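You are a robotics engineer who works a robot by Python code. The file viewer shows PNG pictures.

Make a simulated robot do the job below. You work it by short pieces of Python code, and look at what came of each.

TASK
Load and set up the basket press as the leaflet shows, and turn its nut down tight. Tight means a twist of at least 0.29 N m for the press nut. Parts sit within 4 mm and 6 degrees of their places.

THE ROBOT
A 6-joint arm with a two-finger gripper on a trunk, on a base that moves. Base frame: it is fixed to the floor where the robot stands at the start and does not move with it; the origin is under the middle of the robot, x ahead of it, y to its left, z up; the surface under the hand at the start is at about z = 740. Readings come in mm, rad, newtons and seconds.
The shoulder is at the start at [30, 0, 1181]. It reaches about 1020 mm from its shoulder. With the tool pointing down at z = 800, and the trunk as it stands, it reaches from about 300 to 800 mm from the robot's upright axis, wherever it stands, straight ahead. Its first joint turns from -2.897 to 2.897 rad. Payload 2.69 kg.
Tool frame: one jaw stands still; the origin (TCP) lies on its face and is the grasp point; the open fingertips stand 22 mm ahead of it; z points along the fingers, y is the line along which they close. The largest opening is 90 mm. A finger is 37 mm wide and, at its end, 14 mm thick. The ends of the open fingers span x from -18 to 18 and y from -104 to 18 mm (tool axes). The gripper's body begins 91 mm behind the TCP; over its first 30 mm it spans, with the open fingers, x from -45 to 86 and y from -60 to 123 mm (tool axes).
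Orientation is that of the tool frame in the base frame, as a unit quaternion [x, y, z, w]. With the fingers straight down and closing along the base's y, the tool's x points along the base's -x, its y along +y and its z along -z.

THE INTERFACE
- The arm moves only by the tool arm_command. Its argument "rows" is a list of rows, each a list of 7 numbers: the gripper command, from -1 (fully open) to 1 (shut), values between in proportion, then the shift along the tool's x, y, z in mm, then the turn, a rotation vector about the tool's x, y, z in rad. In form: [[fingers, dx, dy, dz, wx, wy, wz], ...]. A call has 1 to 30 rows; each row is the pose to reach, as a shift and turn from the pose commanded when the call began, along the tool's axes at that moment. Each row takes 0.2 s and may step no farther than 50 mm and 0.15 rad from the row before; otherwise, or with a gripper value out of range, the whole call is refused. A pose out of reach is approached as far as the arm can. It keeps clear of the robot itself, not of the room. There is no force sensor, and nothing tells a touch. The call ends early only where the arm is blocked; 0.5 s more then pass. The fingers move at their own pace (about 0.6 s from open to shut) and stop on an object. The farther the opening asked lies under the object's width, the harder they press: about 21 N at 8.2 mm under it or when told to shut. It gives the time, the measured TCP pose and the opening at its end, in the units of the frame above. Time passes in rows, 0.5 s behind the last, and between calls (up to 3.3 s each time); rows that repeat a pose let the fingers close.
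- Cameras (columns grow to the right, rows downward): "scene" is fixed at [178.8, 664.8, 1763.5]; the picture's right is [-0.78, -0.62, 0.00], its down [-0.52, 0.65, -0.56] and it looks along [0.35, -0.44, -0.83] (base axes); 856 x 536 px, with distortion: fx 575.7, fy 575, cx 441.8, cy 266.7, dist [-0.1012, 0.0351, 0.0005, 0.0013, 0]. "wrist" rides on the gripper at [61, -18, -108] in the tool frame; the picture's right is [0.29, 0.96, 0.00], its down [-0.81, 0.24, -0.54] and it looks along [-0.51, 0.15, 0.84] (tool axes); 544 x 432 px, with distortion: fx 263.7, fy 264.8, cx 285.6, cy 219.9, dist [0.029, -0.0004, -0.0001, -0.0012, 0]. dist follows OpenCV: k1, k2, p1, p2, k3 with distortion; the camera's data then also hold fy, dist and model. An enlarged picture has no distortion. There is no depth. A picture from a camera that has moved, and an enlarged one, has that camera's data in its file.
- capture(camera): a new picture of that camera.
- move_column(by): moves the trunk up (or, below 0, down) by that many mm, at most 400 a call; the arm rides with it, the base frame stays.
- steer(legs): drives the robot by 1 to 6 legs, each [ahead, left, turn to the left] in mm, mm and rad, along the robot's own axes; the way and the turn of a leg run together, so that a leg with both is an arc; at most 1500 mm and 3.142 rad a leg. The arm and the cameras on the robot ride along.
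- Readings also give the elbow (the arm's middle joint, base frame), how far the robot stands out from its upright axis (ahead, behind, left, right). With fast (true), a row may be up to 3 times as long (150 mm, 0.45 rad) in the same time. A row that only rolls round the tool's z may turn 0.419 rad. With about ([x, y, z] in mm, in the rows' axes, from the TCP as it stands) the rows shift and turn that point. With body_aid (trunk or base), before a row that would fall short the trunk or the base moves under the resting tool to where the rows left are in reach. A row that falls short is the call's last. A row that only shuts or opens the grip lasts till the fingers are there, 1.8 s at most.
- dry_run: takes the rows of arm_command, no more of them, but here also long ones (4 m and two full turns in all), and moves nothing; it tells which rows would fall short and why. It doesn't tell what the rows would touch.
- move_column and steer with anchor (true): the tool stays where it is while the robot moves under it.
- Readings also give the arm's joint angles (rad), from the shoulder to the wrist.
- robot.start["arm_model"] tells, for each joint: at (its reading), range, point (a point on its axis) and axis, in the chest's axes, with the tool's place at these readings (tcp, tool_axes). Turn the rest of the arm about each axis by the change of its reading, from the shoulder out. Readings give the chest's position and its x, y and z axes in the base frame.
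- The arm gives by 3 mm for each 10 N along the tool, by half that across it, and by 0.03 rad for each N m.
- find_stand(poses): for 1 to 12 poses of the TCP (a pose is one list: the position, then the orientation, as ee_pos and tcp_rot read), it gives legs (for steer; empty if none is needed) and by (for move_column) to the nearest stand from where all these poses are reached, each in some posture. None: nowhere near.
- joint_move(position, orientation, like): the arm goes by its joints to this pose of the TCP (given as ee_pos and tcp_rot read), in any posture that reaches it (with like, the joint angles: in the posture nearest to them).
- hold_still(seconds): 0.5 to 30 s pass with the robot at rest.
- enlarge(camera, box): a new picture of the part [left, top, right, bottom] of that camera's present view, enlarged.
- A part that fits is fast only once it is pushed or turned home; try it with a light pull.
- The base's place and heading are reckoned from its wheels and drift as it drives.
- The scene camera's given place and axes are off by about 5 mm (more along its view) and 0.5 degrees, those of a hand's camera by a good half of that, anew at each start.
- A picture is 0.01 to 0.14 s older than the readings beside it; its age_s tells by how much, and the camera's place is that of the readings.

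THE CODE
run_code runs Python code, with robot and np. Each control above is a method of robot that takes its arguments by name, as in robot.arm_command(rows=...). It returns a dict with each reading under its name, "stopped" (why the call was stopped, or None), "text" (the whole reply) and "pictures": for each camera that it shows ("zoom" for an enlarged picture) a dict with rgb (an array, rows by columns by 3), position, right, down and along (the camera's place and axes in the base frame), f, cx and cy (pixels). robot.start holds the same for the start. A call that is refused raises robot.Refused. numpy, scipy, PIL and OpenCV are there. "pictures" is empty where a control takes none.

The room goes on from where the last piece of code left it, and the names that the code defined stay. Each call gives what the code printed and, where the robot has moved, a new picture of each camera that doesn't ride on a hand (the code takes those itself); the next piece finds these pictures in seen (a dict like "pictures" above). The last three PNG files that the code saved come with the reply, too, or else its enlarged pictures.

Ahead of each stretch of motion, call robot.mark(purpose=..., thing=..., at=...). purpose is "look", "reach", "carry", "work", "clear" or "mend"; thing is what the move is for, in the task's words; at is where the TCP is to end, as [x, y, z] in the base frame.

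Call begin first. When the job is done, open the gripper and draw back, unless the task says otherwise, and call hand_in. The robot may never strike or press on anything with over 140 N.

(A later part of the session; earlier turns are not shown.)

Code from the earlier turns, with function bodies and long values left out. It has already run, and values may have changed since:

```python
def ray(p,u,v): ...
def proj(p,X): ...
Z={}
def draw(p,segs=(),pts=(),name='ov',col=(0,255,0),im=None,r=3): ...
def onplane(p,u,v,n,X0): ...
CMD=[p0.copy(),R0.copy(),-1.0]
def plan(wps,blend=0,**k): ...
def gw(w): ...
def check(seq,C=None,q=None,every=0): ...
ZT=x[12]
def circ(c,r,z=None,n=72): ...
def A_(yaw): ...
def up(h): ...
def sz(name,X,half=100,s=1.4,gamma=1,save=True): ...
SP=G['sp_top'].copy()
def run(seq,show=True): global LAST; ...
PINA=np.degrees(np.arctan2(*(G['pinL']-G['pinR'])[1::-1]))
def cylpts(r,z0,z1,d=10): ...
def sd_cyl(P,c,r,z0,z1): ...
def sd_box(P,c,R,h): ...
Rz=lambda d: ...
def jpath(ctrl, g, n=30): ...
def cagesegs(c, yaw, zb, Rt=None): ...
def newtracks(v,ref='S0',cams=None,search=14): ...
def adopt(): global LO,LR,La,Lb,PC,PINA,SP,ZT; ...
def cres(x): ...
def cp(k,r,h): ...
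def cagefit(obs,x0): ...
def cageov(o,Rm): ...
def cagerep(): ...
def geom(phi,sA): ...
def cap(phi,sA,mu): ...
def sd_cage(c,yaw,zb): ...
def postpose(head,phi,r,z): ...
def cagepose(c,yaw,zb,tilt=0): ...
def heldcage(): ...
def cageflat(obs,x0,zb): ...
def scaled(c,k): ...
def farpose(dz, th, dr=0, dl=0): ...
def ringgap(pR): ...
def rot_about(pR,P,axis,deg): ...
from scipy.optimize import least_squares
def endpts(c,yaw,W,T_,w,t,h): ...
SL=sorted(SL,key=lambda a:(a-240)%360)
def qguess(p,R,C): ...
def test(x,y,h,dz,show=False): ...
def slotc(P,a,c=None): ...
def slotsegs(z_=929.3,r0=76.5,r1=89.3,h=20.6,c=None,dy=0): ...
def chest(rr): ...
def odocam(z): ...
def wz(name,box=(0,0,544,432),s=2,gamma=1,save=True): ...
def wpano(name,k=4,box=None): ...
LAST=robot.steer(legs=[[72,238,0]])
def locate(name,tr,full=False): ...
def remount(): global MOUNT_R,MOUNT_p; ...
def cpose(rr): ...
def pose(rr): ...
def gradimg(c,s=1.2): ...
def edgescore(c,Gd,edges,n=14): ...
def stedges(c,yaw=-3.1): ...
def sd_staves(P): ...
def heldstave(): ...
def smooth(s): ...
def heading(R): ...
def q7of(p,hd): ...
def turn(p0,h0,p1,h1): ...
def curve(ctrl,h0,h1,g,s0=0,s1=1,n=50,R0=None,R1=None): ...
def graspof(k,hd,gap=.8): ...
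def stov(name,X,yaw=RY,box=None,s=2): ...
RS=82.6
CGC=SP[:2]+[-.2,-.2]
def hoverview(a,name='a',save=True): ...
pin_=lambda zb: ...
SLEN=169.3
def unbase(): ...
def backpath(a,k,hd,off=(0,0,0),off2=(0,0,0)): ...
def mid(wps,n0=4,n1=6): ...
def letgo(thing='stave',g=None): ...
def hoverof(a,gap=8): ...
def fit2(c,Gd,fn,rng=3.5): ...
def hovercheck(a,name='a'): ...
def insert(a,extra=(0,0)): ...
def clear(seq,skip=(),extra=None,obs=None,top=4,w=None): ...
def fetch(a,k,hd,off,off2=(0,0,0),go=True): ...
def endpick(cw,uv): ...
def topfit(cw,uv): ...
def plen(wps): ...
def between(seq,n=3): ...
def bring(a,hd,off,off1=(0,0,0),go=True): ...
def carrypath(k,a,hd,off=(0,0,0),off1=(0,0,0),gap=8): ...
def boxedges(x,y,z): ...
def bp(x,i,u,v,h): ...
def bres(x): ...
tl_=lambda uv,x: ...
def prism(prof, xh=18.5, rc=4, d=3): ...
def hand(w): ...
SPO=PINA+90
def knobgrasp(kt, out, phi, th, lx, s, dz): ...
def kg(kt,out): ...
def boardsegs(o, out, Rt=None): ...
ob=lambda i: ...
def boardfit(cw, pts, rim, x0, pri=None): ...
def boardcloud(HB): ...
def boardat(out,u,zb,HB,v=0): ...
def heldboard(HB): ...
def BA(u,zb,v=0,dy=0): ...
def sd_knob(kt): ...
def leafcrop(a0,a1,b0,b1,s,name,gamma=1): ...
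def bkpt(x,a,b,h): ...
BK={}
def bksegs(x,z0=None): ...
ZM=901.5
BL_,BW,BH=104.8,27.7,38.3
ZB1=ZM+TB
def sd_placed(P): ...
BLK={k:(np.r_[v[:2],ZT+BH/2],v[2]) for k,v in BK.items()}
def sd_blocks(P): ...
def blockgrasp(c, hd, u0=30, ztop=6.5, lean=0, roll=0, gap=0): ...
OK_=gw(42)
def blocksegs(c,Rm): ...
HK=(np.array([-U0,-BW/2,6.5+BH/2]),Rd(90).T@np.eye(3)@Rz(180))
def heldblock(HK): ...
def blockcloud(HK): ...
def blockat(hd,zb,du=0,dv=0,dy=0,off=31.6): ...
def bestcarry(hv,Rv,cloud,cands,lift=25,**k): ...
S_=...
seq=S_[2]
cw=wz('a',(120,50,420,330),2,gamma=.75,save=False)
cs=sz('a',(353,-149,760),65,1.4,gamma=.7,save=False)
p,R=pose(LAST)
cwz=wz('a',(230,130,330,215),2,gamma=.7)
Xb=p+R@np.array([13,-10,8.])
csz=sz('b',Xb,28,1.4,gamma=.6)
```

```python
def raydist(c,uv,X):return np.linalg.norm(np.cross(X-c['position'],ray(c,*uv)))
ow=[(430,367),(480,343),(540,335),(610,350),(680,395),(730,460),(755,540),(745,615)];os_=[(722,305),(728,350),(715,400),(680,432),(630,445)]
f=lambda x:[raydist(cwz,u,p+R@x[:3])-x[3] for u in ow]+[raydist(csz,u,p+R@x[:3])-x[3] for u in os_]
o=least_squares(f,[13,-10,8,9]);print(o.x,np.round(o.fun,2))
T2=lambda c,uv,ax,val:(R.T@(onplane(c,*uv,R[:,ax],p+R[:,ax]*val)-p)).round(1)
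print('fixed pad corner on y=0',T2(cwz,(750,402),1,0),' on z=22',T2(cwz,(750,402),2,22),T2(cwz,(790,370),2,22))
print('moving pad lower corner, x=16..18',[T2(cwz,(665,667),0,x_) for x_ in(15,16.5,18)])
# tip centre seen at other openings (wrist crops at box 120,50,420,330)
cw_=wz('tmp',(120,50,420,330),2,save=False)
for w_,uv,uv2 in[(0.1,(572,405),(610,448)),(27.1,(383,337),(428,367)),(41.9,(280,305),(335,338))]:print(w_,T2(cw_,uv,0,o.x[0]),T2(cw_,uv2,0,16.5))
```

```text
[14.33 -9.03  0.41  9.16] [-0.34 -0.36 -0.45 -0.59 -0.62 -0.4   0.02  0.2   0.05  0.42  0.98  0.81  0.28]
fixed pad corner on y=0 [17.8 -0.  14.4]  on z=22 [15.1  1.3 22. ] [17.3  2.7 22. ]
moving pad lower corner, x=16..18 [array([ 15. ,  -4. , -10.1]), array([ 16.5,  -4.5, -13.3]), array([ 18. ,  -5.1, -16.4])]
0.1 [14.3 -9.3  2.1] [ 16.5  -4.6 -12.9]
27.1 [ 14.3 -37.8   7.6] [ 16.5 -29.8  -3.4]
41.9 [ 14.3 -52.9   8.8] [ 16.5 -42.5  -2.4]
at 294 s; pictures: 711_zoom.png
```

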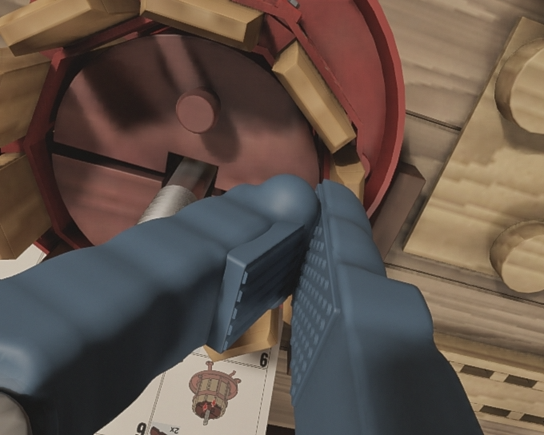

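```python
JAW=prism([(-80,-36,-66),(-57,-36,-61),(-42,-31,-55),(-35,-26,-53),(-25,-22,-50),(-11,-16,-43),(0,-12,-39),(6,-13,-35),(11,-18,-29)],xh=16.5)
sph=np.random.default_rng(0).normal(size=(260,3));sph/=np.linalg.norm(sph,axis=1)[:,None]
JAW=np.vstack([JAW]+[sph*9.3+[x_,-19.9,4.5] for x_ in(-14,0,14)])
print(hand(27.5)['jaw'][:,2].max(),hand(27.5)['jaw'][:,1].max())
O=[((-1,1,1),(337,279)),((1,1,1),(914,227)),((1,-1,1),(957,348)),((-1,-1,1),(382,403)),((-1,-1,0),(338,529)),((1,-1,0),(897,478))]
o=least_squares(lambda x:np.concatenate([proj(Z['D2'],bkpt(x,*s))[0]-uv for s,uv in O]),BK['D']);print(o.x);BK['D']=o.x
BLK['D']=(np.r_[o.x[:2],ZT+BH/2],o.x[2])
U0=31.3;ZTOP=.5
g,Rg=blockgrasp(BLK['D'][0]+[.8,1.2,0],BK['D'][2]+270,U0,ztop=ZTOP,gap=.5);pre=g+up(36)+Rg[:,1]*3
p0=CMD[0]
w=curve([p0,p0+[-70,35,15],[320,20,1030],pre+up(150),pre],heading(CMD[1]),heading(Rg),OK_,.1,.9)
w=[(a_,b_,CMD[2] if i<6 else OK_) for i,(a_,b_,_) in enumerate(w)]+[(g+up(12)+Rg[:,1]*2,Rg,OK_),(g,Rg,OK_)]
seq=plan(w,vend=9,dslow=9);check(seq);m=clear(between(seq)[:-9],top=5,w=30);assert m>6
robot.mark(purpose='mend',thing='block',at=list(g));rr=run(seq+[(g,Rg,1)])
HK=(np.array([-U0,-BW/2,ZTOP+BH/2]),HK[1])
cw=wz('a',(120,50,420,330),2,gamma=.75,save=False);draw(cw,heldblock(HK),name='a')
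```

```text
16.221600189429452 -26.226595373994165
[ 349.16 -153.01 -135.47  103.4    27.4    38.05]
n 14 ik err 0.0001 max dq [0.13 0.11 0.07 0.   0.06 0.24] qmin [ 0.36  0.18  2.02 -0.01  0.16 -1.86] qmax [ 1.08  0.96  2.46 -0.    0.56 -0.3 ] end [ 1.08  0.96  2.02 -0.01  0.16 -1.85]
clearance [(('jaw', 'spindle'), 8.9, 0), (('fix', 'blocks'), 30.3, 32), (('fix', 'placed'), 32.6, 0), (('jaw', 'blocks'), 36.1, 32), (('palm', 'spindle'), 37.9, 0)]
t 297.8 n 15 pos [ 319.98 -163.23  777.98] err [ 2.39  0.3  -0.31] [ 3. -1. -3.] cum [ 2.39  0.3  -0.31] [ 3. -1. -3.] grip 27.5 q [ 1.08  0.96  2.02  0.01  0.16 -1.85]
at 298 s; pictures: scene, a.png
```

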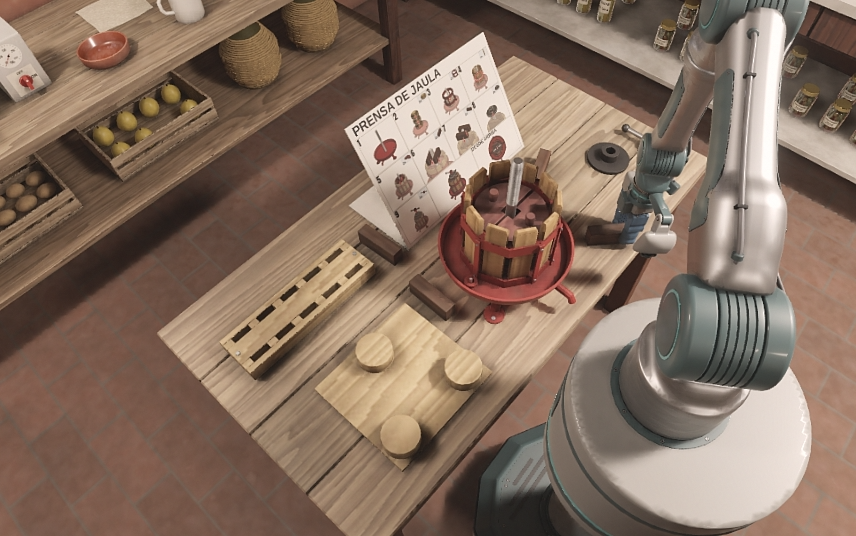

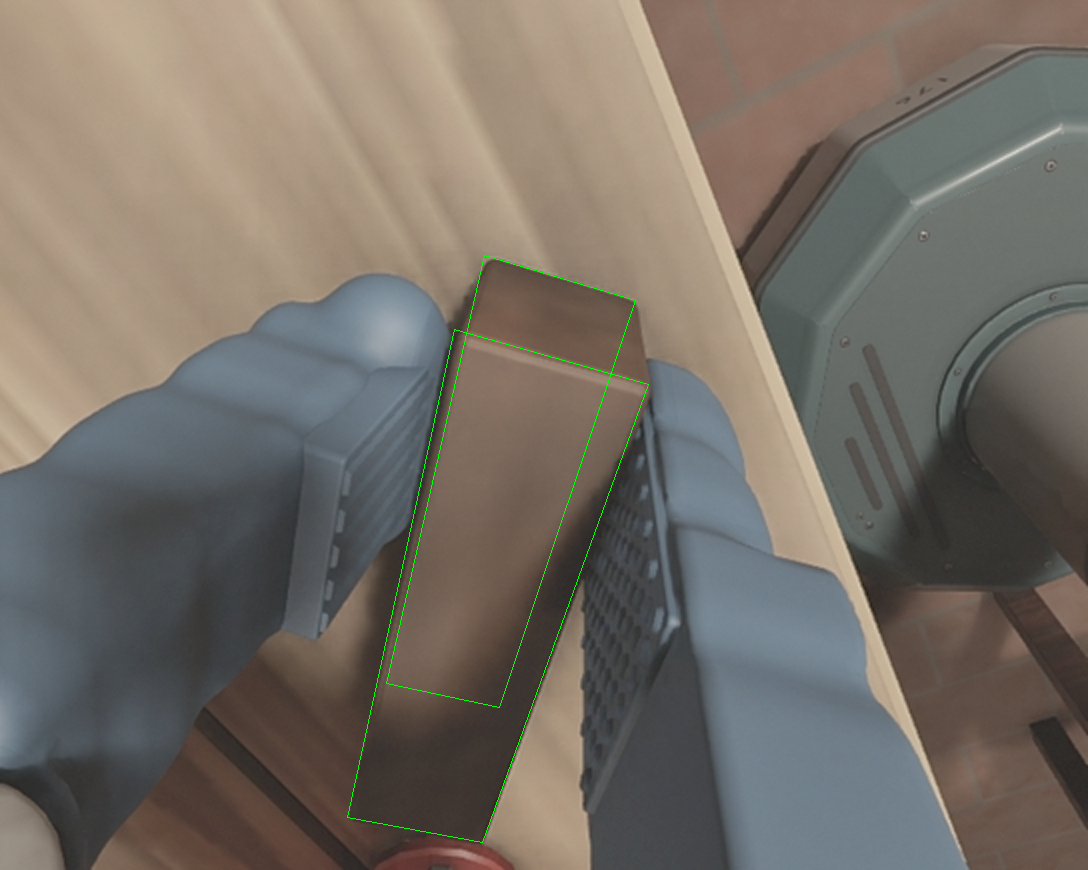

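```python
robot.mark(purpose='carry',thing='block',at=list(blockat(PINA,ZB1+2,off=33.3)[0]))
p0=CMD[0].copy();rr=run([(p0+up(h),CMD[1],1) for h in(4,11,20)])
cw=wz('a',(120,50,420,330),2,gamma=.75,save=False);draw(cw,heldblock(HK),name='a')
cs=sz('b',(349,-153,775),65,1.4,gamma=.7,save=False);draw(cs,heldblock(HK),name='b')
```

```text
t 298.9 n 3 pos [ 318.62 -163.3   797.9 ] err [ 1.03  0.23 -0.4 ] [ 4.  3. -4.] cum [ 1.03  0.23 -0.4 ] [ 4.  3. -4.] grip 27.5 q [ 1.08  0.91  2.04  0.    0.19 -1.85]
at 299 s; pictures: scene, a.png, b.png
```

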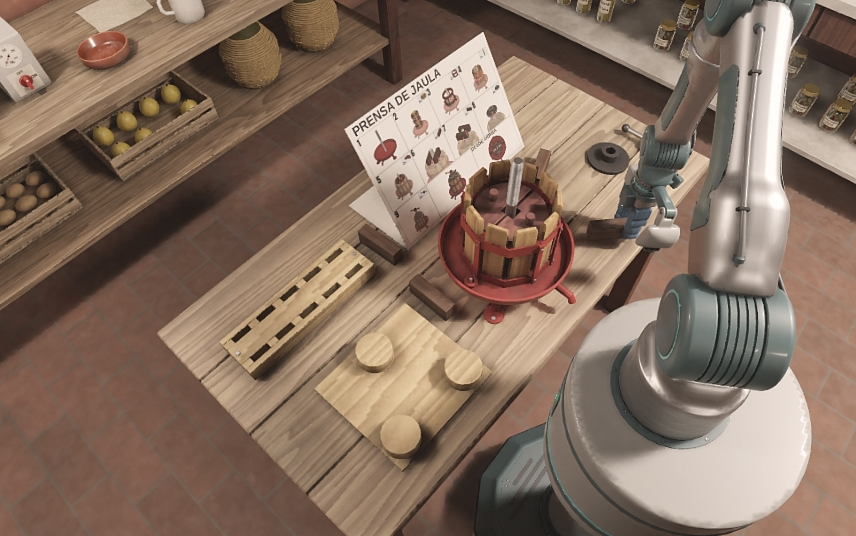

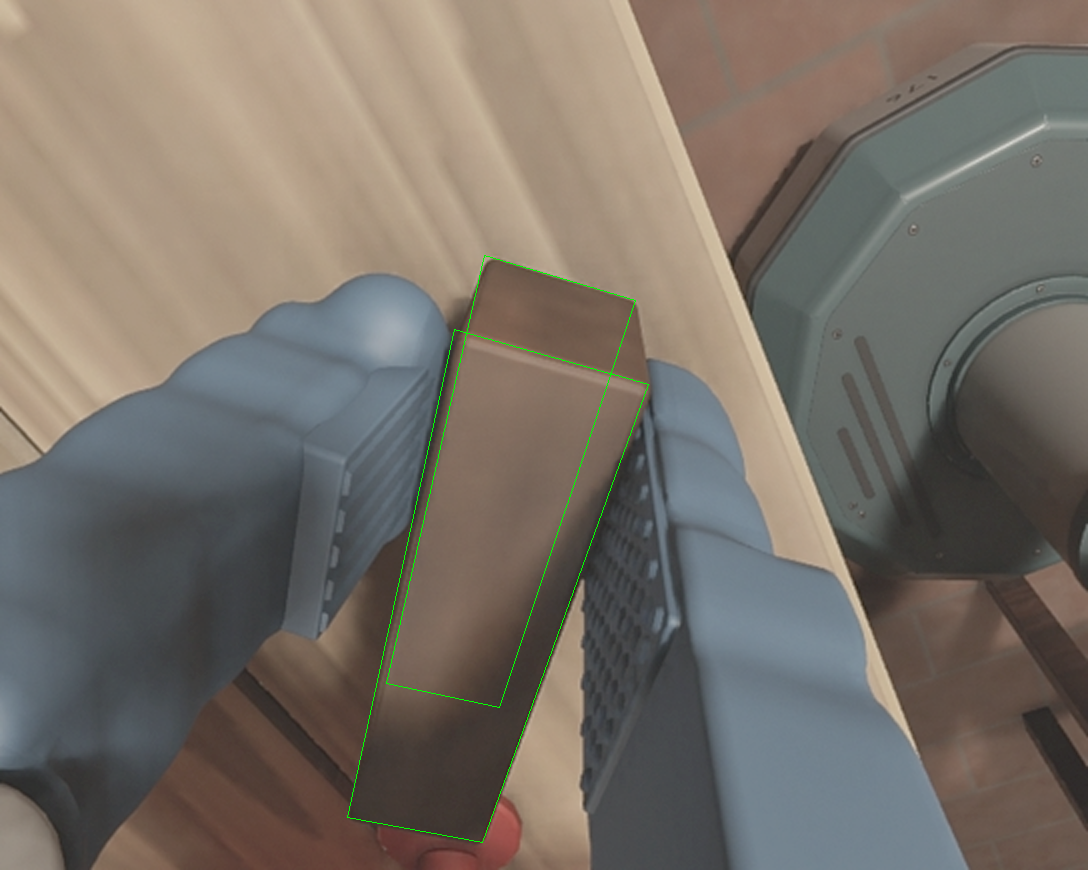

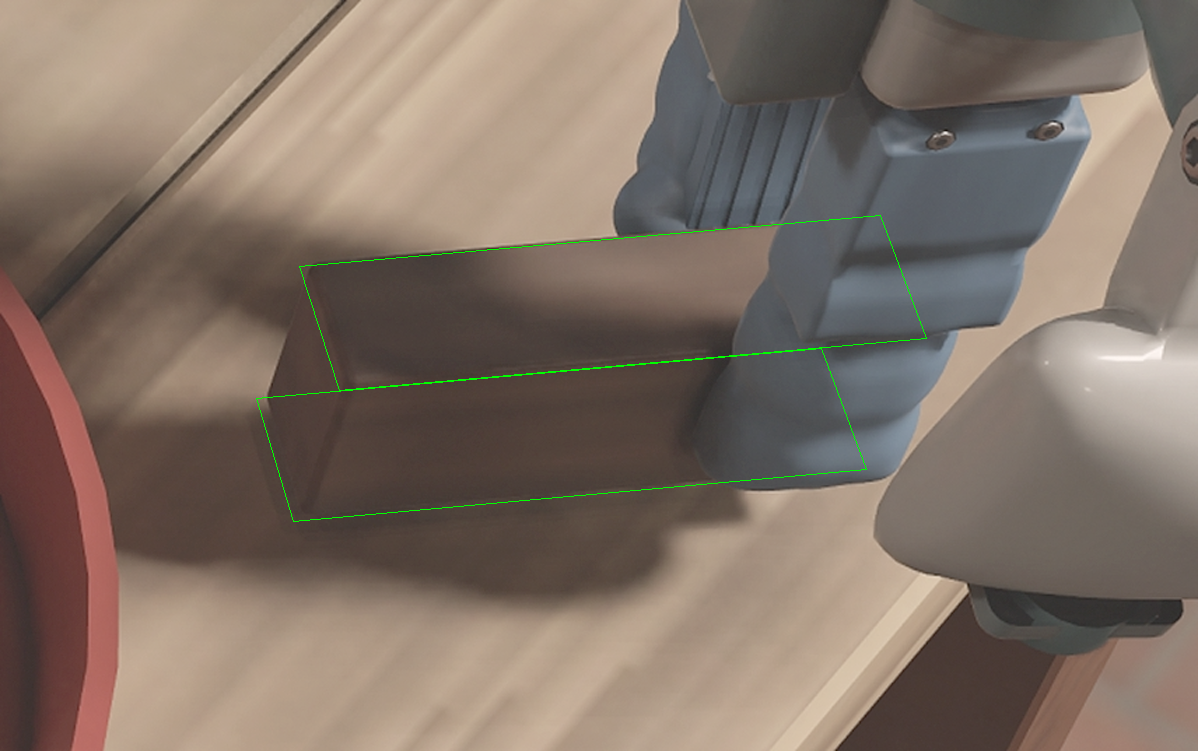

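```python
del BLK['D'];OFF1=33.3;HOFF=np.array([-.8,0,0])
def BKp(hd,zb,du=0,dv=0,dy=0):return blockat(hd,zb,du,dv,dy,OFF1)
hv,Rv,_=BKp(PINA,981,6,4)
S_=bestcarry(hv,Rv,blockcloud(HK),[((-15,0,260),(320,110,1065),(-25,50,25),.05,.7)],lift=8,acc=14)
seq=S_[0];check(seq);assert clear(between(seq)[6:],extra=blockcloud(HK),top=3)>4
rr=run(seq)
cw=wz('a',(120,50,420,330),2,gamma=.75,save=False);draw(cw,heldblock(HK)+[circ(np.r_[SP[:2],z_],11) for z_ in(965,1000,1054)],name='a')
cs=sz('b',np.r_[SP[:2],990]+[0,20,0],75,1.4,gamma=.7,save=False);draw(cs,heldblock(HK),name='b')
```

```text
((-15, 0, 260), (320, 110, 1065), (-25, 50, 25), 0.05, 0.7) 15 510.0 clearance [(('held', 'spindle'), 12.8, 28), (('held', 'placed'), 14.1, 35), (('jaw', 'spindle'), 15.7, 35)]
n 15 ik err 0.0001 max dq [0.13 0.11 0.07 0.01 0.06 0.21] qmin [ 0.33  0.11  2.05 -0.01  0.19 -1.85] qmax [ 1.08  0.89  2.47 -0.    0.56 -0.27] end [ 0.35  0.29  2.31 -0.01  0.54 -0.29]
clearance [(('jaw', 'spindle'), 8.5, 38), (('held', 'placed'), 10.3, 38), (('held', 'spindle'), 12.4, 38)]
t 302.3 n 15 pos [ 462.65  102.89 1021.75] err [0.44 0.19 1.95] [ 1. -1.  1.] cum [0.44 0.19 1.95] [ 1. -1.  1.] grip 27.5 q [ 0.36  0.29  2.3   0.    0.55 -0.3 ]
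at 302 s; pictures: scene, a.png, b.png
```

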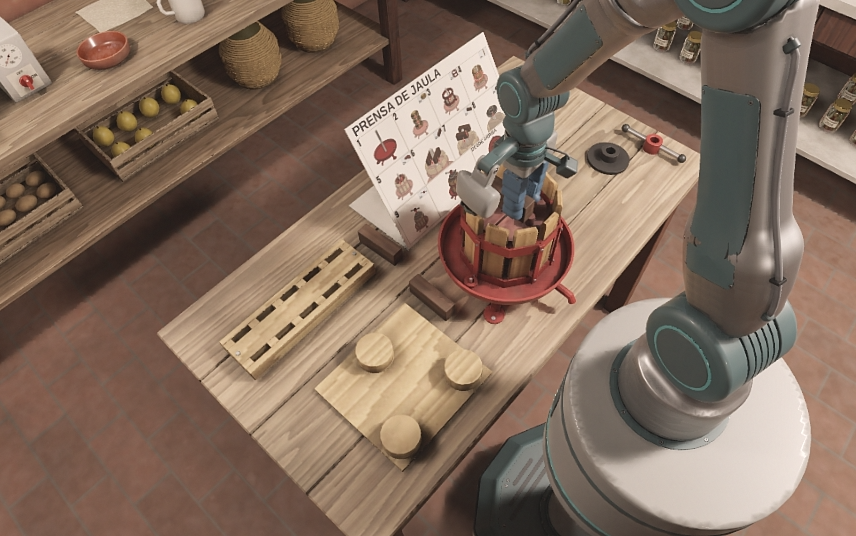

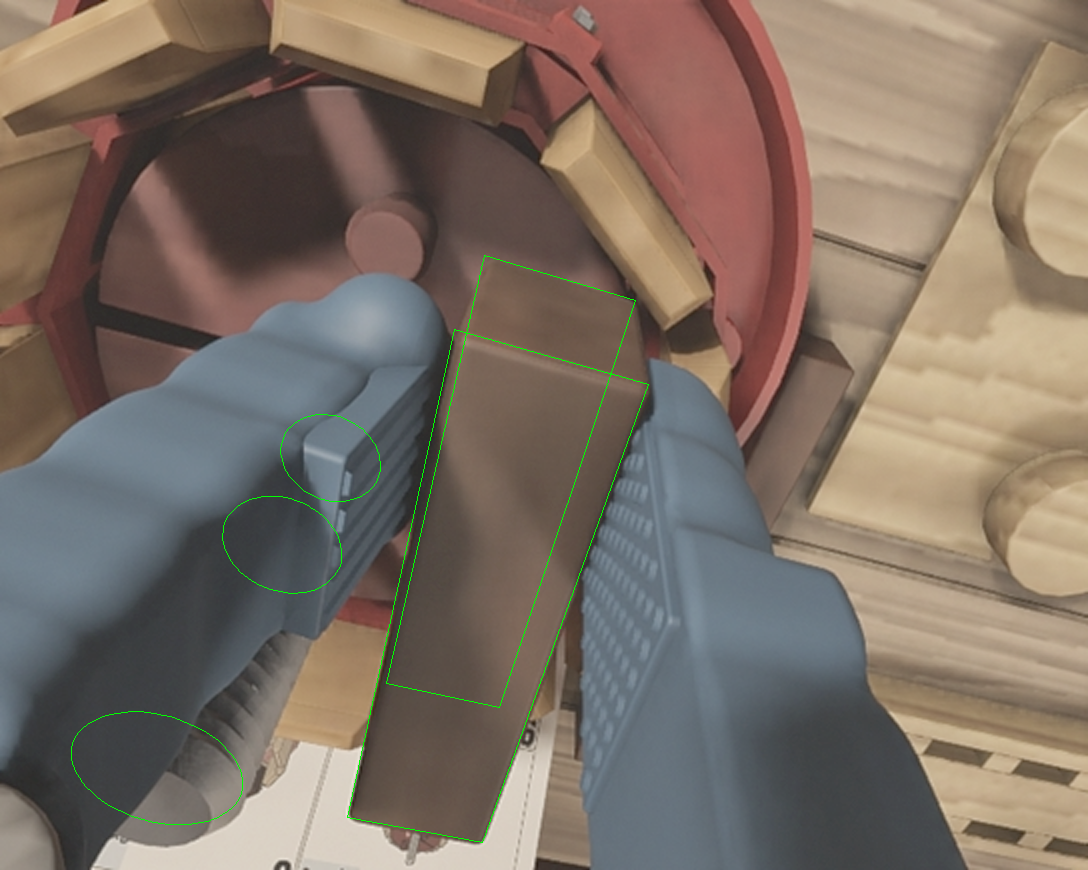

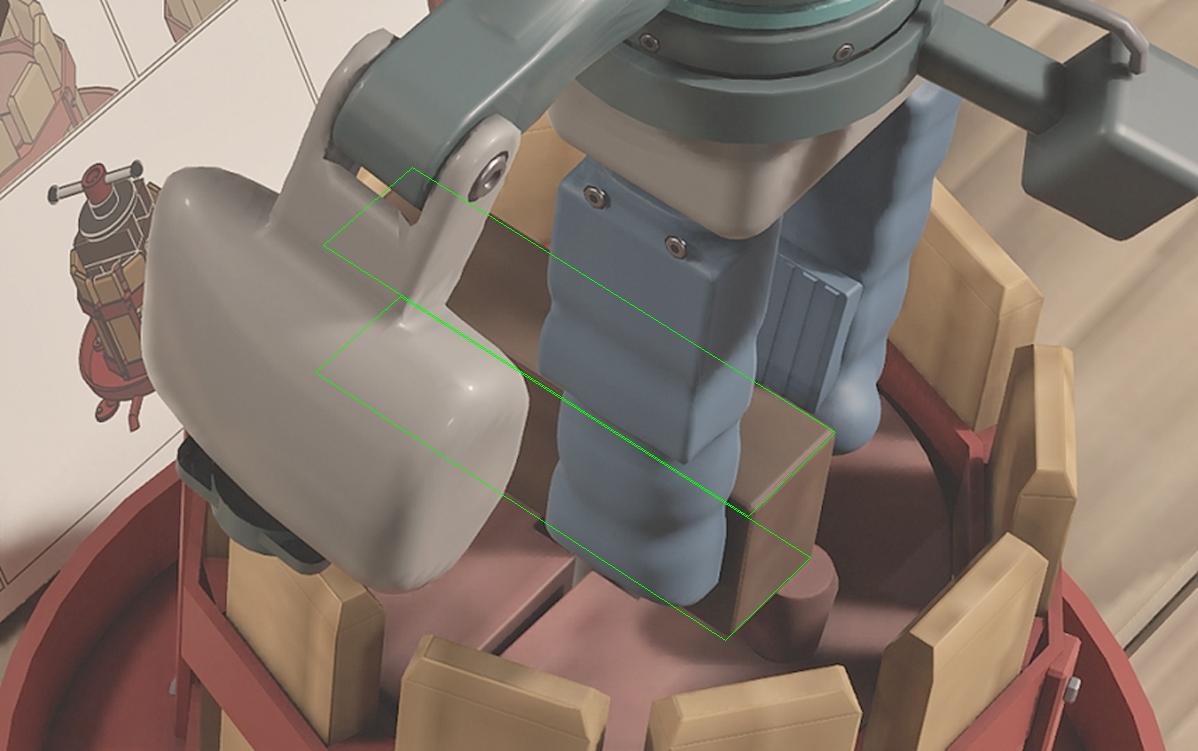

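```python
seq=[BKp(PINA,976,3,1.8),BKp(PINA,966,1.5,.8),BKp(PINA,955,.6,.2),BKp(PINA,947,.3,0)]
clear(between(seq),extra=blockcloud(HK),top=5)
rr=run(seq)
p,R=pose(LAST);print('block centre v,u',slotc(p+R@HK[0],PINA))
cw=wz('a',(120,50,420,330),2,gamma=.75,save=False);draw(cw,heldblock(HK)+[endpts(np.r_[CGC,801.5+SLEN]+A_(b)*RS,b,40,11.9,34,5.9,5)[[4,5,6,7,4]] for b in SL[6:9]],name='a')
cs=sz('b',np.r_[SP[:2],965]+[-25,35,0],50,1.4,gamma=.7,save=False);draw(cs,heldblock(HK),name='b')
```

```text
clearance [(('jaw', 'spindle'), 1.5, 11), (('fix', 'placed'), 1.8, 11), (('held', 'placed'), 4.2, 5), (('palm', 'spindle'), 6.5, 11), (('held', 'spindle'), 8.4, 11)]
t 303.6 n 4 pos [469.29  99.03 986.02] err [1.62 0.65 0.22] [-1.  1.  1.] cum [1.62 0.65 0.22] [-1.  1.  1.] grip 27.5 q [ 0.36  0.38  2.3  -0.    0.46 -0.3 ]
block centre v,u [ 34.   -0.5 966.4]
at 304 s; pictures: scene, a.png, b.png
```

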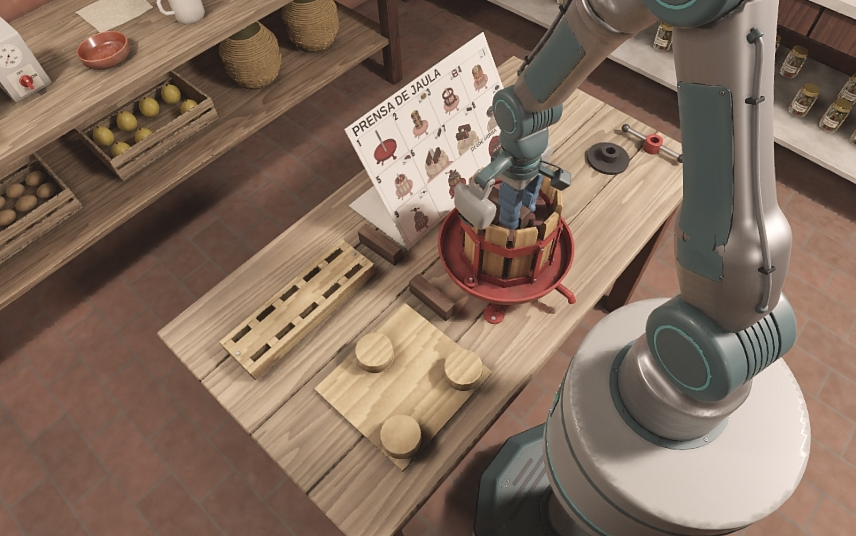

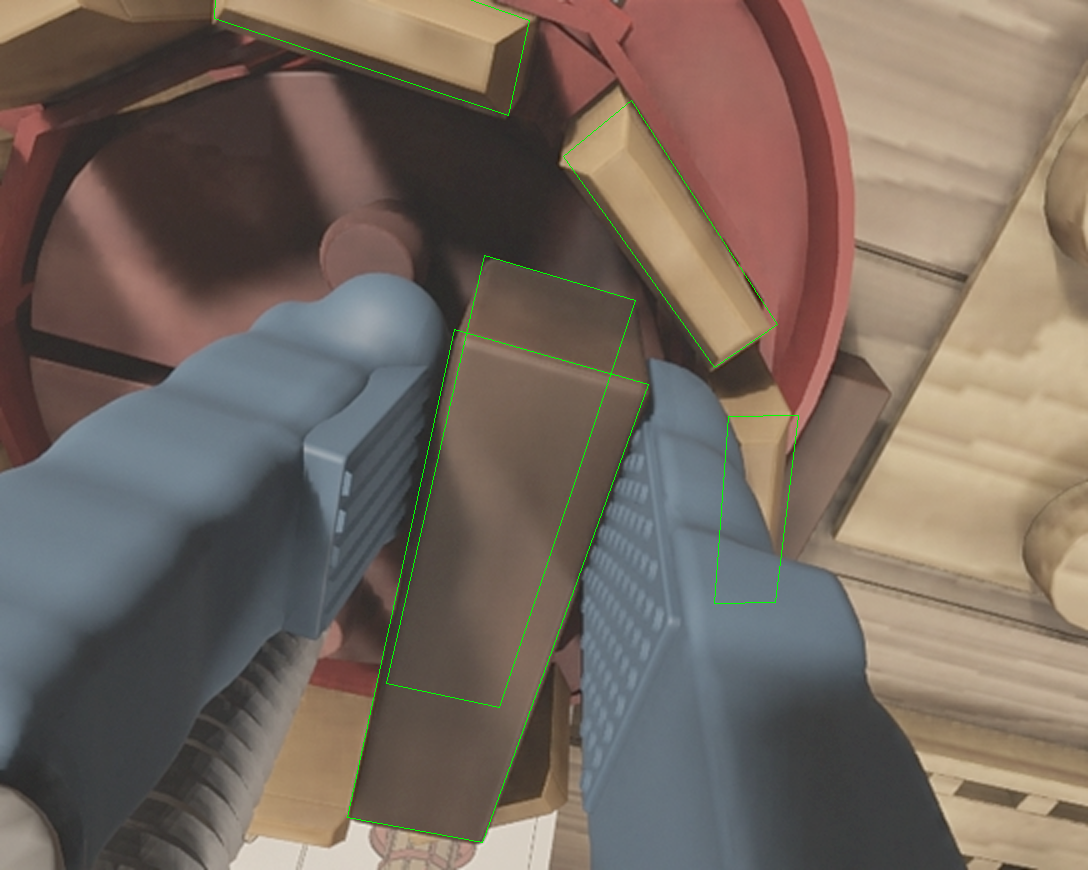

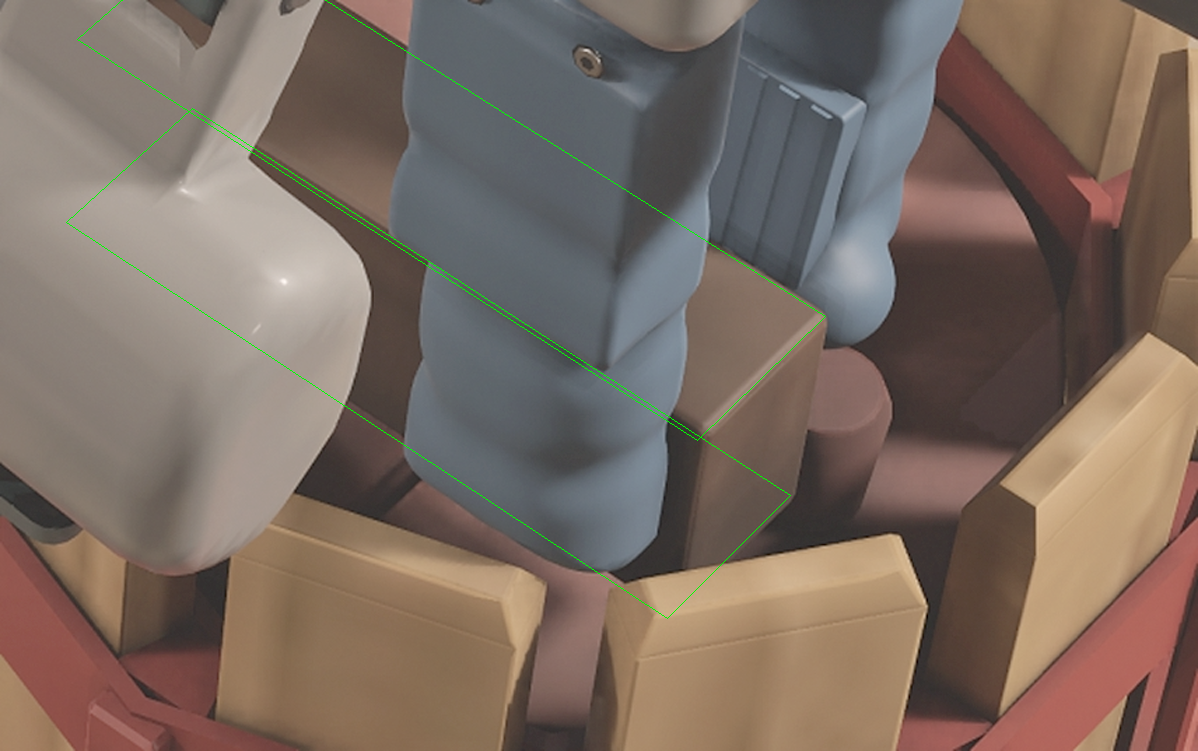

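```python
seq=[BKp(PINA,941,.4,-.4),BKp(PINA,933,.4,-.8),BKp(PINA,926.5,.4,-.9),BKp(PINA,923.8,.4,-.9)]
rr=run(seq);print(LAST['chest axes'])
p,R=pose(LAST);print('block centre v,u',slotc(p+R@HK[0],PINA))
cw=wz('a',(120,50,420,330),2,gamma=.7,save=False);draw(cw,heldblock(HK)+[endpts(np.r_[CGC,801.5+SLEN]+A_(b)*RS,b,40,11.9,34,5.9,5)[[4,5,6,7,4]] for b in SL[6:9]],name='a')
```

```text
t 304.6 n 4 pos [468.17  97.12 964.95] err [ 0.66 -0.37  2.35] [-6. -9. -3.] cum [ 0.66 -0.37  2.35] [-6. -9. -3.] grip 27.5 q [ 0.37  0.43  2.31 -0.01  0.39 -0.3 ]
[[1.0, -0.0025, -0.0018], [0.0025, 1.0, 0.0006], [0.0018, -0.0006, 1.0]]
block centre v,u [ 31.8   0.4 945.7]
at 305 s; pictures: scene, a.png
```

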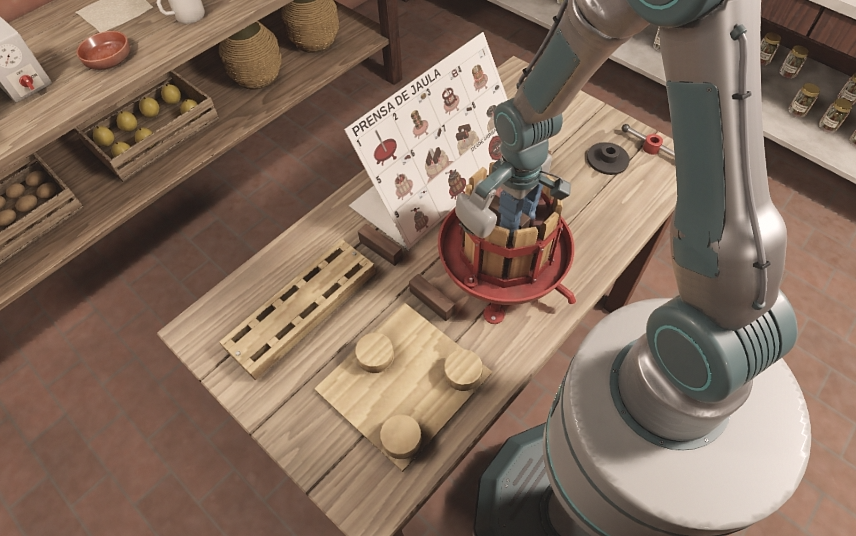

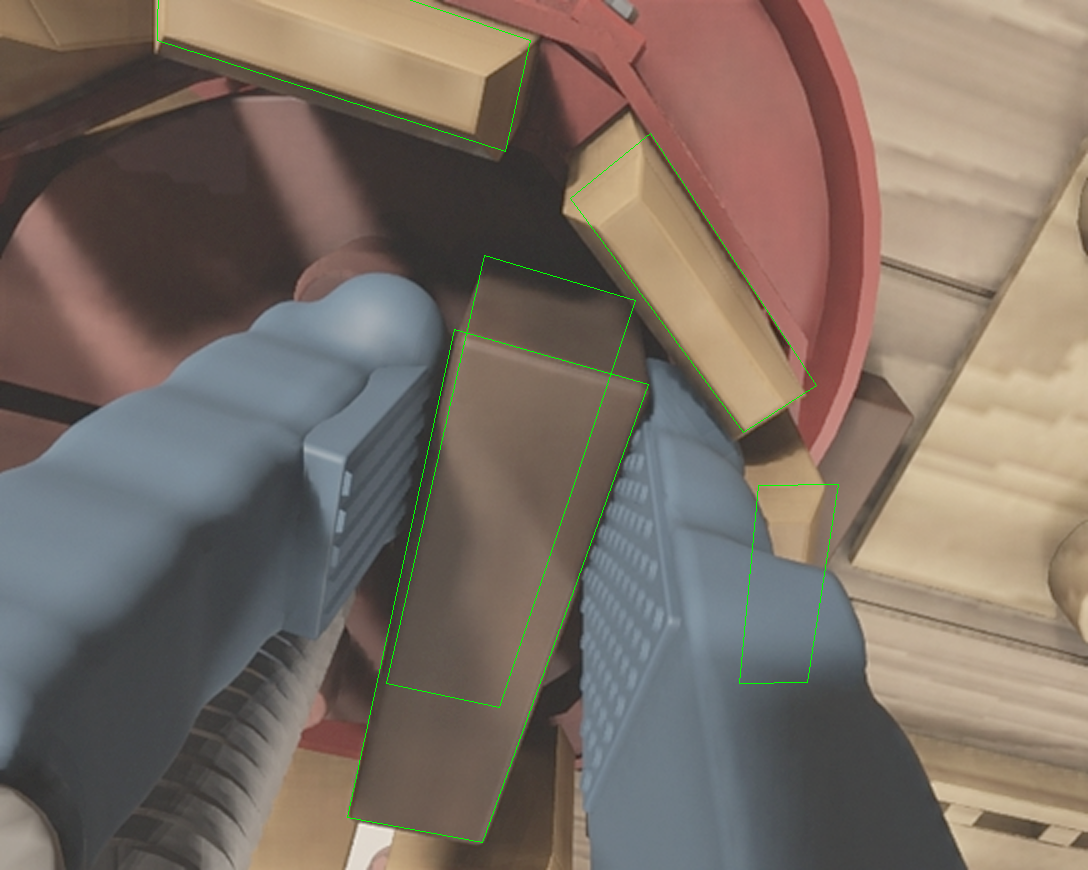

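```python
O30=gw(30.8)
robot.mark(purpose='clear',thing='block',at=list(CMD[0]+up(2)))
pz=CMD[0]+up(2)
rr=run([(pz,CMD[1],1),(pz,CMD[1],O30)])
cw=wz('a',(120,50,420,330),2,gamma=.7,save=False);draw(cw,blocksegs(np.r_[SP[:2],ZB1+BH/2]+A_(PINA)*32,Rz(SPO)),name='a')
```

```text
t 305.4 n 2 pos [468.52  96.68 966.27] err [ 1.   -0.81  1.67] [-1. -6. -4.] cum [ 1.   -0.81  1.67] [-1. -6. -4.] grip 31.2 q [ 0.37  0.43  2.31  0.01  0.4  -0.31]
at 305 s; pictures: scene, a.png
```

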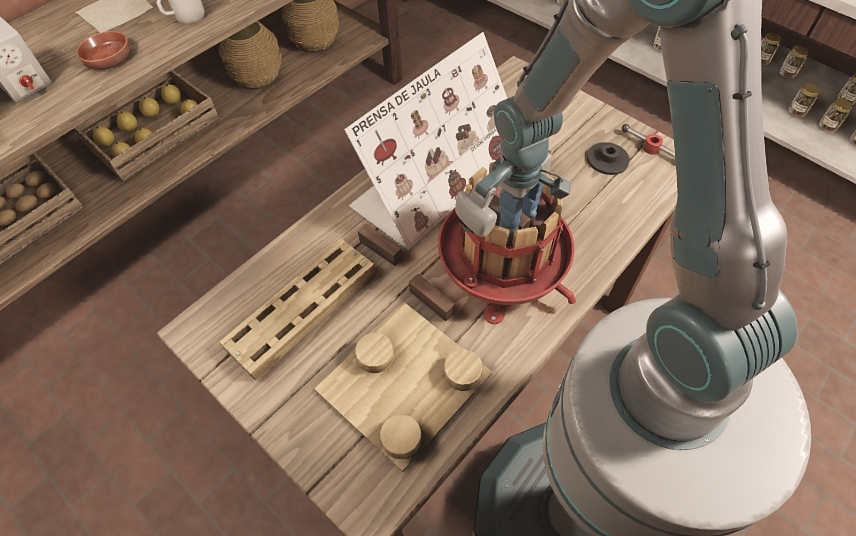

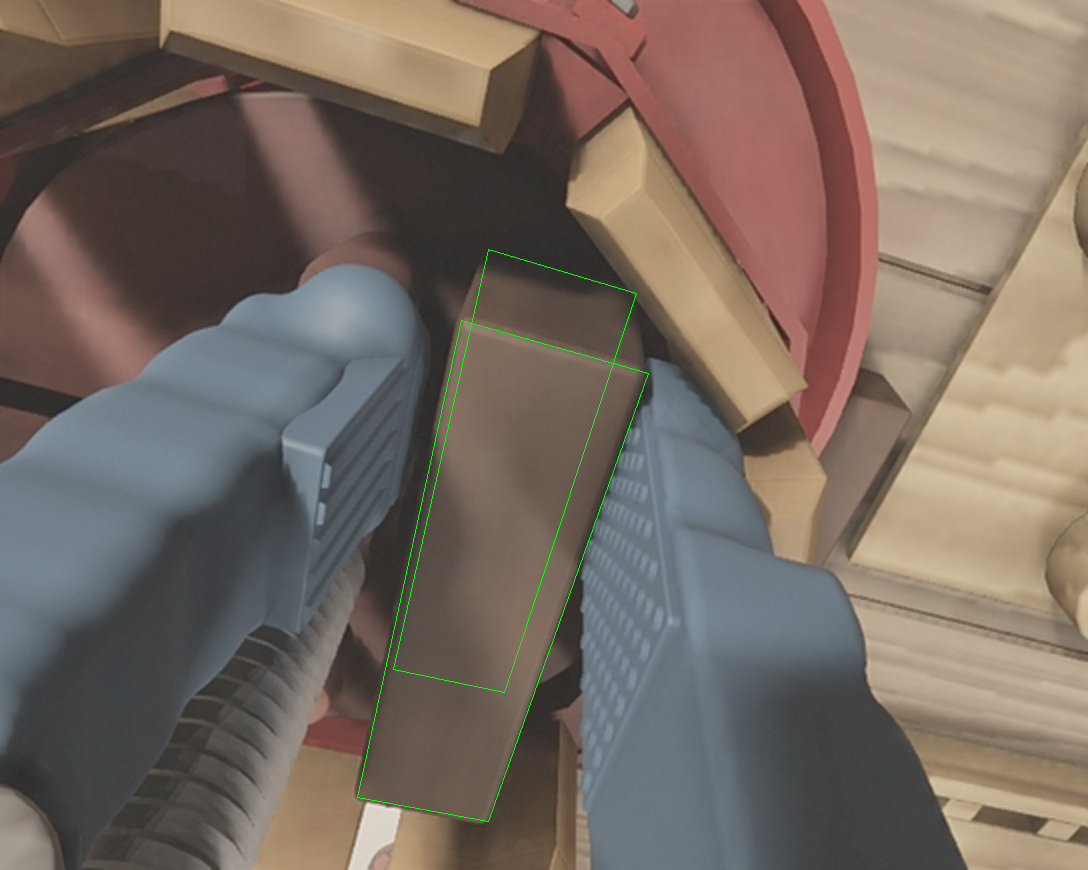

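```python
BLK['L1']=(np.r_[SP[:2],ZB1+BH/2]+A_(PINA)*32,SPO)
def outpath(hd,g):
    p0,R0=CMD[0].copy(),CMD[1].copy();v_,u_=A_(hd),A_(hd+90)
    return [(p0+up(7)+v_*.9+u_*.6,R0,g),(p0+up(30)+v_*1.2+u_*1.2,R0,g),(p0+up(46)+v_*4+u_*8,R0,g)]
w1=outpath(PINA,O30);p2=w1[-1][0]
g,Rg=blockgrasp(BLK['C'][0]+[.6,0,0],BK['C'][2]+90,U0,ztop=ZTOP,gap=.6);pre=g+up(36)+Rg[:,1]*3
w=curve([p2,p2+[-65,15,40],[370,-60,1060],pre+up(190)+[-20,10,0],pre],heading(CMD[1]),heading(Rg),OK_,.15,.9)
w=[(a_,b_,O30 if i<10 else OK_) for i,(a_,b_,_) in enumerate(w)]+[(g+up(12)+Rg[:,1]*2,Rg,OK_),(g,Rg,OK_)]
seq=plan(w1+w,vstart=10,dstart=22,vend=9,dslow=9);check(seq);m=clear(between(seq)[12:-9],top=5);print(np.array([s[0] for s in seq]).round(),heading(Rg))
```

```text
n 19 ik err 0.0000 max dq [0.11 0.11 0.1  0.01 0.04 0.14] qmin [ 0.36  0.22  1.34 -0.    0.42 -0.46] qmax [ 0.73  1.18  2.37 -0.    0.69  0.55] end [ 0.72  1.18  1.34 -0.    0.62  0.55]
clearance [(('jaw', 'spindle'), 22.4, 0), (('fix', 'placed'), 27.9, 0), (('fix', 'blocks'), 30.1, 35), (('jaw', 'placed'), 34.6, 0), (('lamp', 'spindle'), 35.4, 17)]
[[ 467.   98.  973.]
 [ 467.   99.  982.]
 [ 466.   99.  994.]
 [ 453.  103. 1015.]
 [ 425.   82. 1032.]
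 [ 419.   39. 1038.]
 [ 428.   -3. 1035.]
 [ 443.  -39. 1026.]
 [ 460.  -67. 1015.]
 [ 479.  -91. 1001.]
 [ 497. -113.  985.]
 [ 517. -132.  966.]
 [ 537. -149.  941.]
 [ 557. -164.  909.]
 [ 575. -176.  871.]
 [ 585. -182.  830.]
 [ 587. -183.  800.]
 [ 586. -184.  786.]
 [ 584. -184.  778.]] 17.580723890009367
at 305 s; pictures: none, as the robot has not moved
```

```python
robot.mark(purpose='reach',thing='block',at=list(g));rr=run(seq+[(g,Rg,1)])
cw=wz('a',(120,50,420,330),2,gamma=.75,save=False);draw(cw,heldblock(HK),name='a')
cs=sz('b',np.r_[SP[:2],950],70,1.4,gamma=.7,save=False);draw(cs,blocksegs(BLK['L1'][0],Rz(SPO))[:1]+boardsegs(np.r_[SP[:2],ZM]+A_(SPO)*1.06,SPO)[1:]+boardsegs(np.r_[SP[:2],ZM]+A_(SPO-180)*1.06,SPO-180)[1:],name='b')
```

```text
t 310.2 n 20 pos [ 583.5  -182.45  778.29] err [-0.89  1.6  -0.01] [-1. -1.  2.] cum [-0.89  1.6  -0.01] [-1. -1.  2.] grip 27.1 q [0.72 1.17 1.36 0.   0.61 0.54]
at 310 s; pictures: scene, a.png, b.png
```

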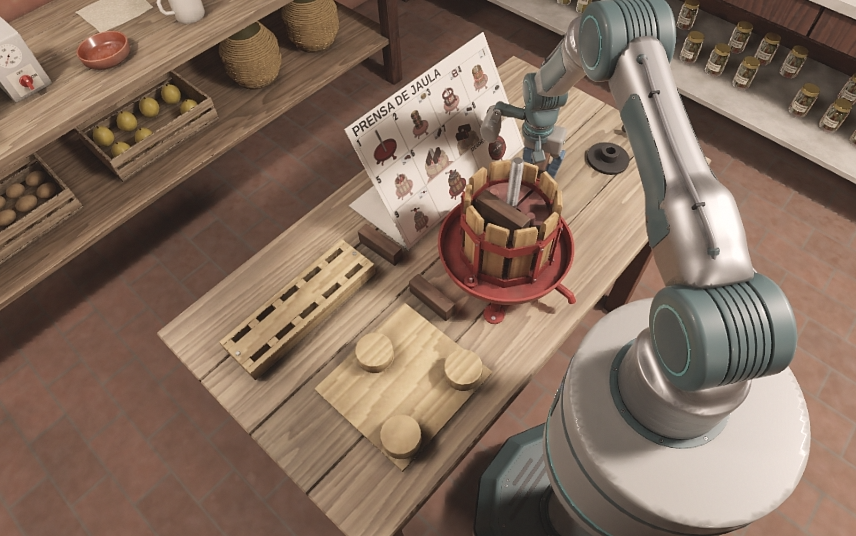

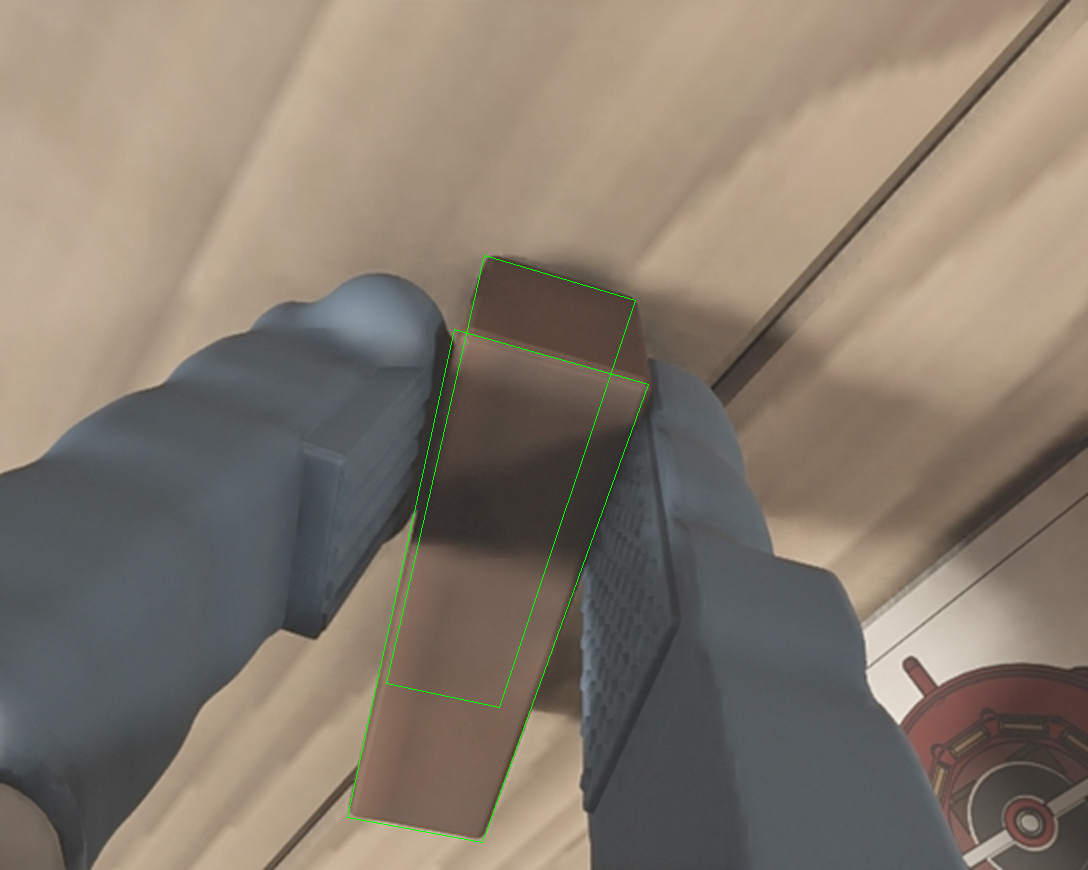

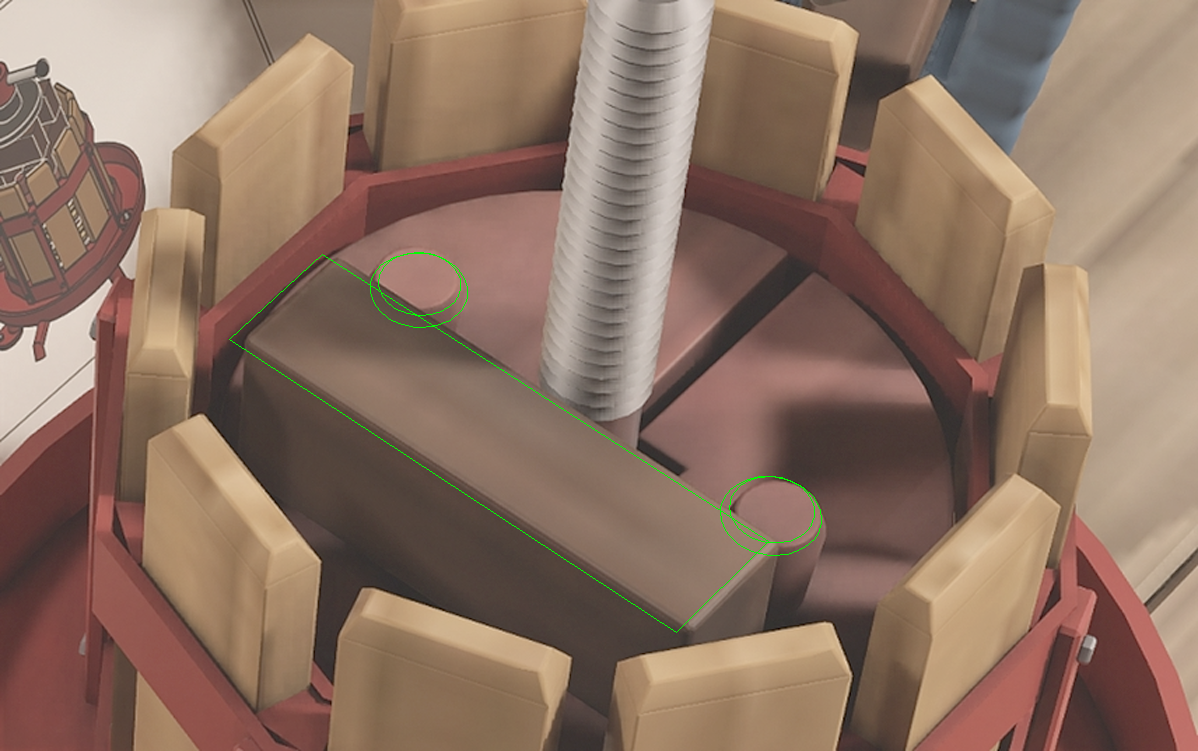

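```python
del BLK['C'];HD2=PINA+180;HOFF=np.array([.4,0,0])
hv,Rv,_=BKp(HD2,981,6,4)
S_=bestcarry(hv,Rv,blockcloud(HK),[((5,-5,230),(585,-150,1055),(20,-45,22),.03,.8),((0,0,200),(575,-130,1050),(15,-40,20),.03,.85)],lift=22,acc=14,w=.147)
seq=S_[0];check(seq);assert clear(between(seq)[6:],extra=blockcloud(HK),top=4)>4
robot.mark(purpose='carry',thing='block',at=list(BKp(HD2,ZB1+2)[0]));rr=run(seq)
cw=wz('a',(120,50,420,330),2,gamma=.75,save=False);draw(cw,heldblock(HK)+[endpts(np.r_[CGC,801.5+SLEN]+A_(b)*RS,b,40,11.9,34,5.9,5)[[4,5,6,7,4]] for b in SL[1:4]],name='a')
cs=sz('b',np.r_[SP[:2],990]+[10,-10,0],75,1.4,gamma=.7,save=False);draw(cs,heldblock(HK),name='b')
```

```text
((5, -5, 230), (585, -150, 1055), (20, -45, 22), 0.03, 0.8) 20 402.0 clearance [(('held', 'placed'), 13.6, 50), (('jaw', 'spindle'), 14.0, 50), (('held', 'spindle'), 19.9, 50)]
((0, 0, 200), (575, -130, 1050), (15, -40, 20), 0.03, 0.85) 19 383.0 clearance [(('jaw', 'spindle'), 13.8, 47), (('held', 'placed'), 13.8, 47), (('held', 'spindle'), 20.4, 47)]
n 20 ik err 0.0000 max dq [0.04 0.05 0.1  0.   0.06 0.16] qmin [ 0.51  0.48  1.36 -0.    0.62  0.55] qmax [ 0.72  1.16  1.97 -0.    0.88  2.69] end [ 0.51  0.48  1.97 -0.    0.68  2.69]
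clearance [(('jaw', 'spindle'), 8.3, 53), (('held', 'placed'), 10.3, 53), (('held', 'spindle'), 12.4, 53), (('fix', 'placed'), 27.1, 53)]
t 314.7 n 20 pos [ 532.65   -2.67 1021.05] err [0.59 1.02 1.25] [ 1. -0.  1.] cum [0.59 1.02 1.25] [ 1. -0.  1.] grip 27.1 q [0.51 0.47 1.98 0.   0.69 2.68]
at 315 s; pictures: scene, a.png, b.png
```

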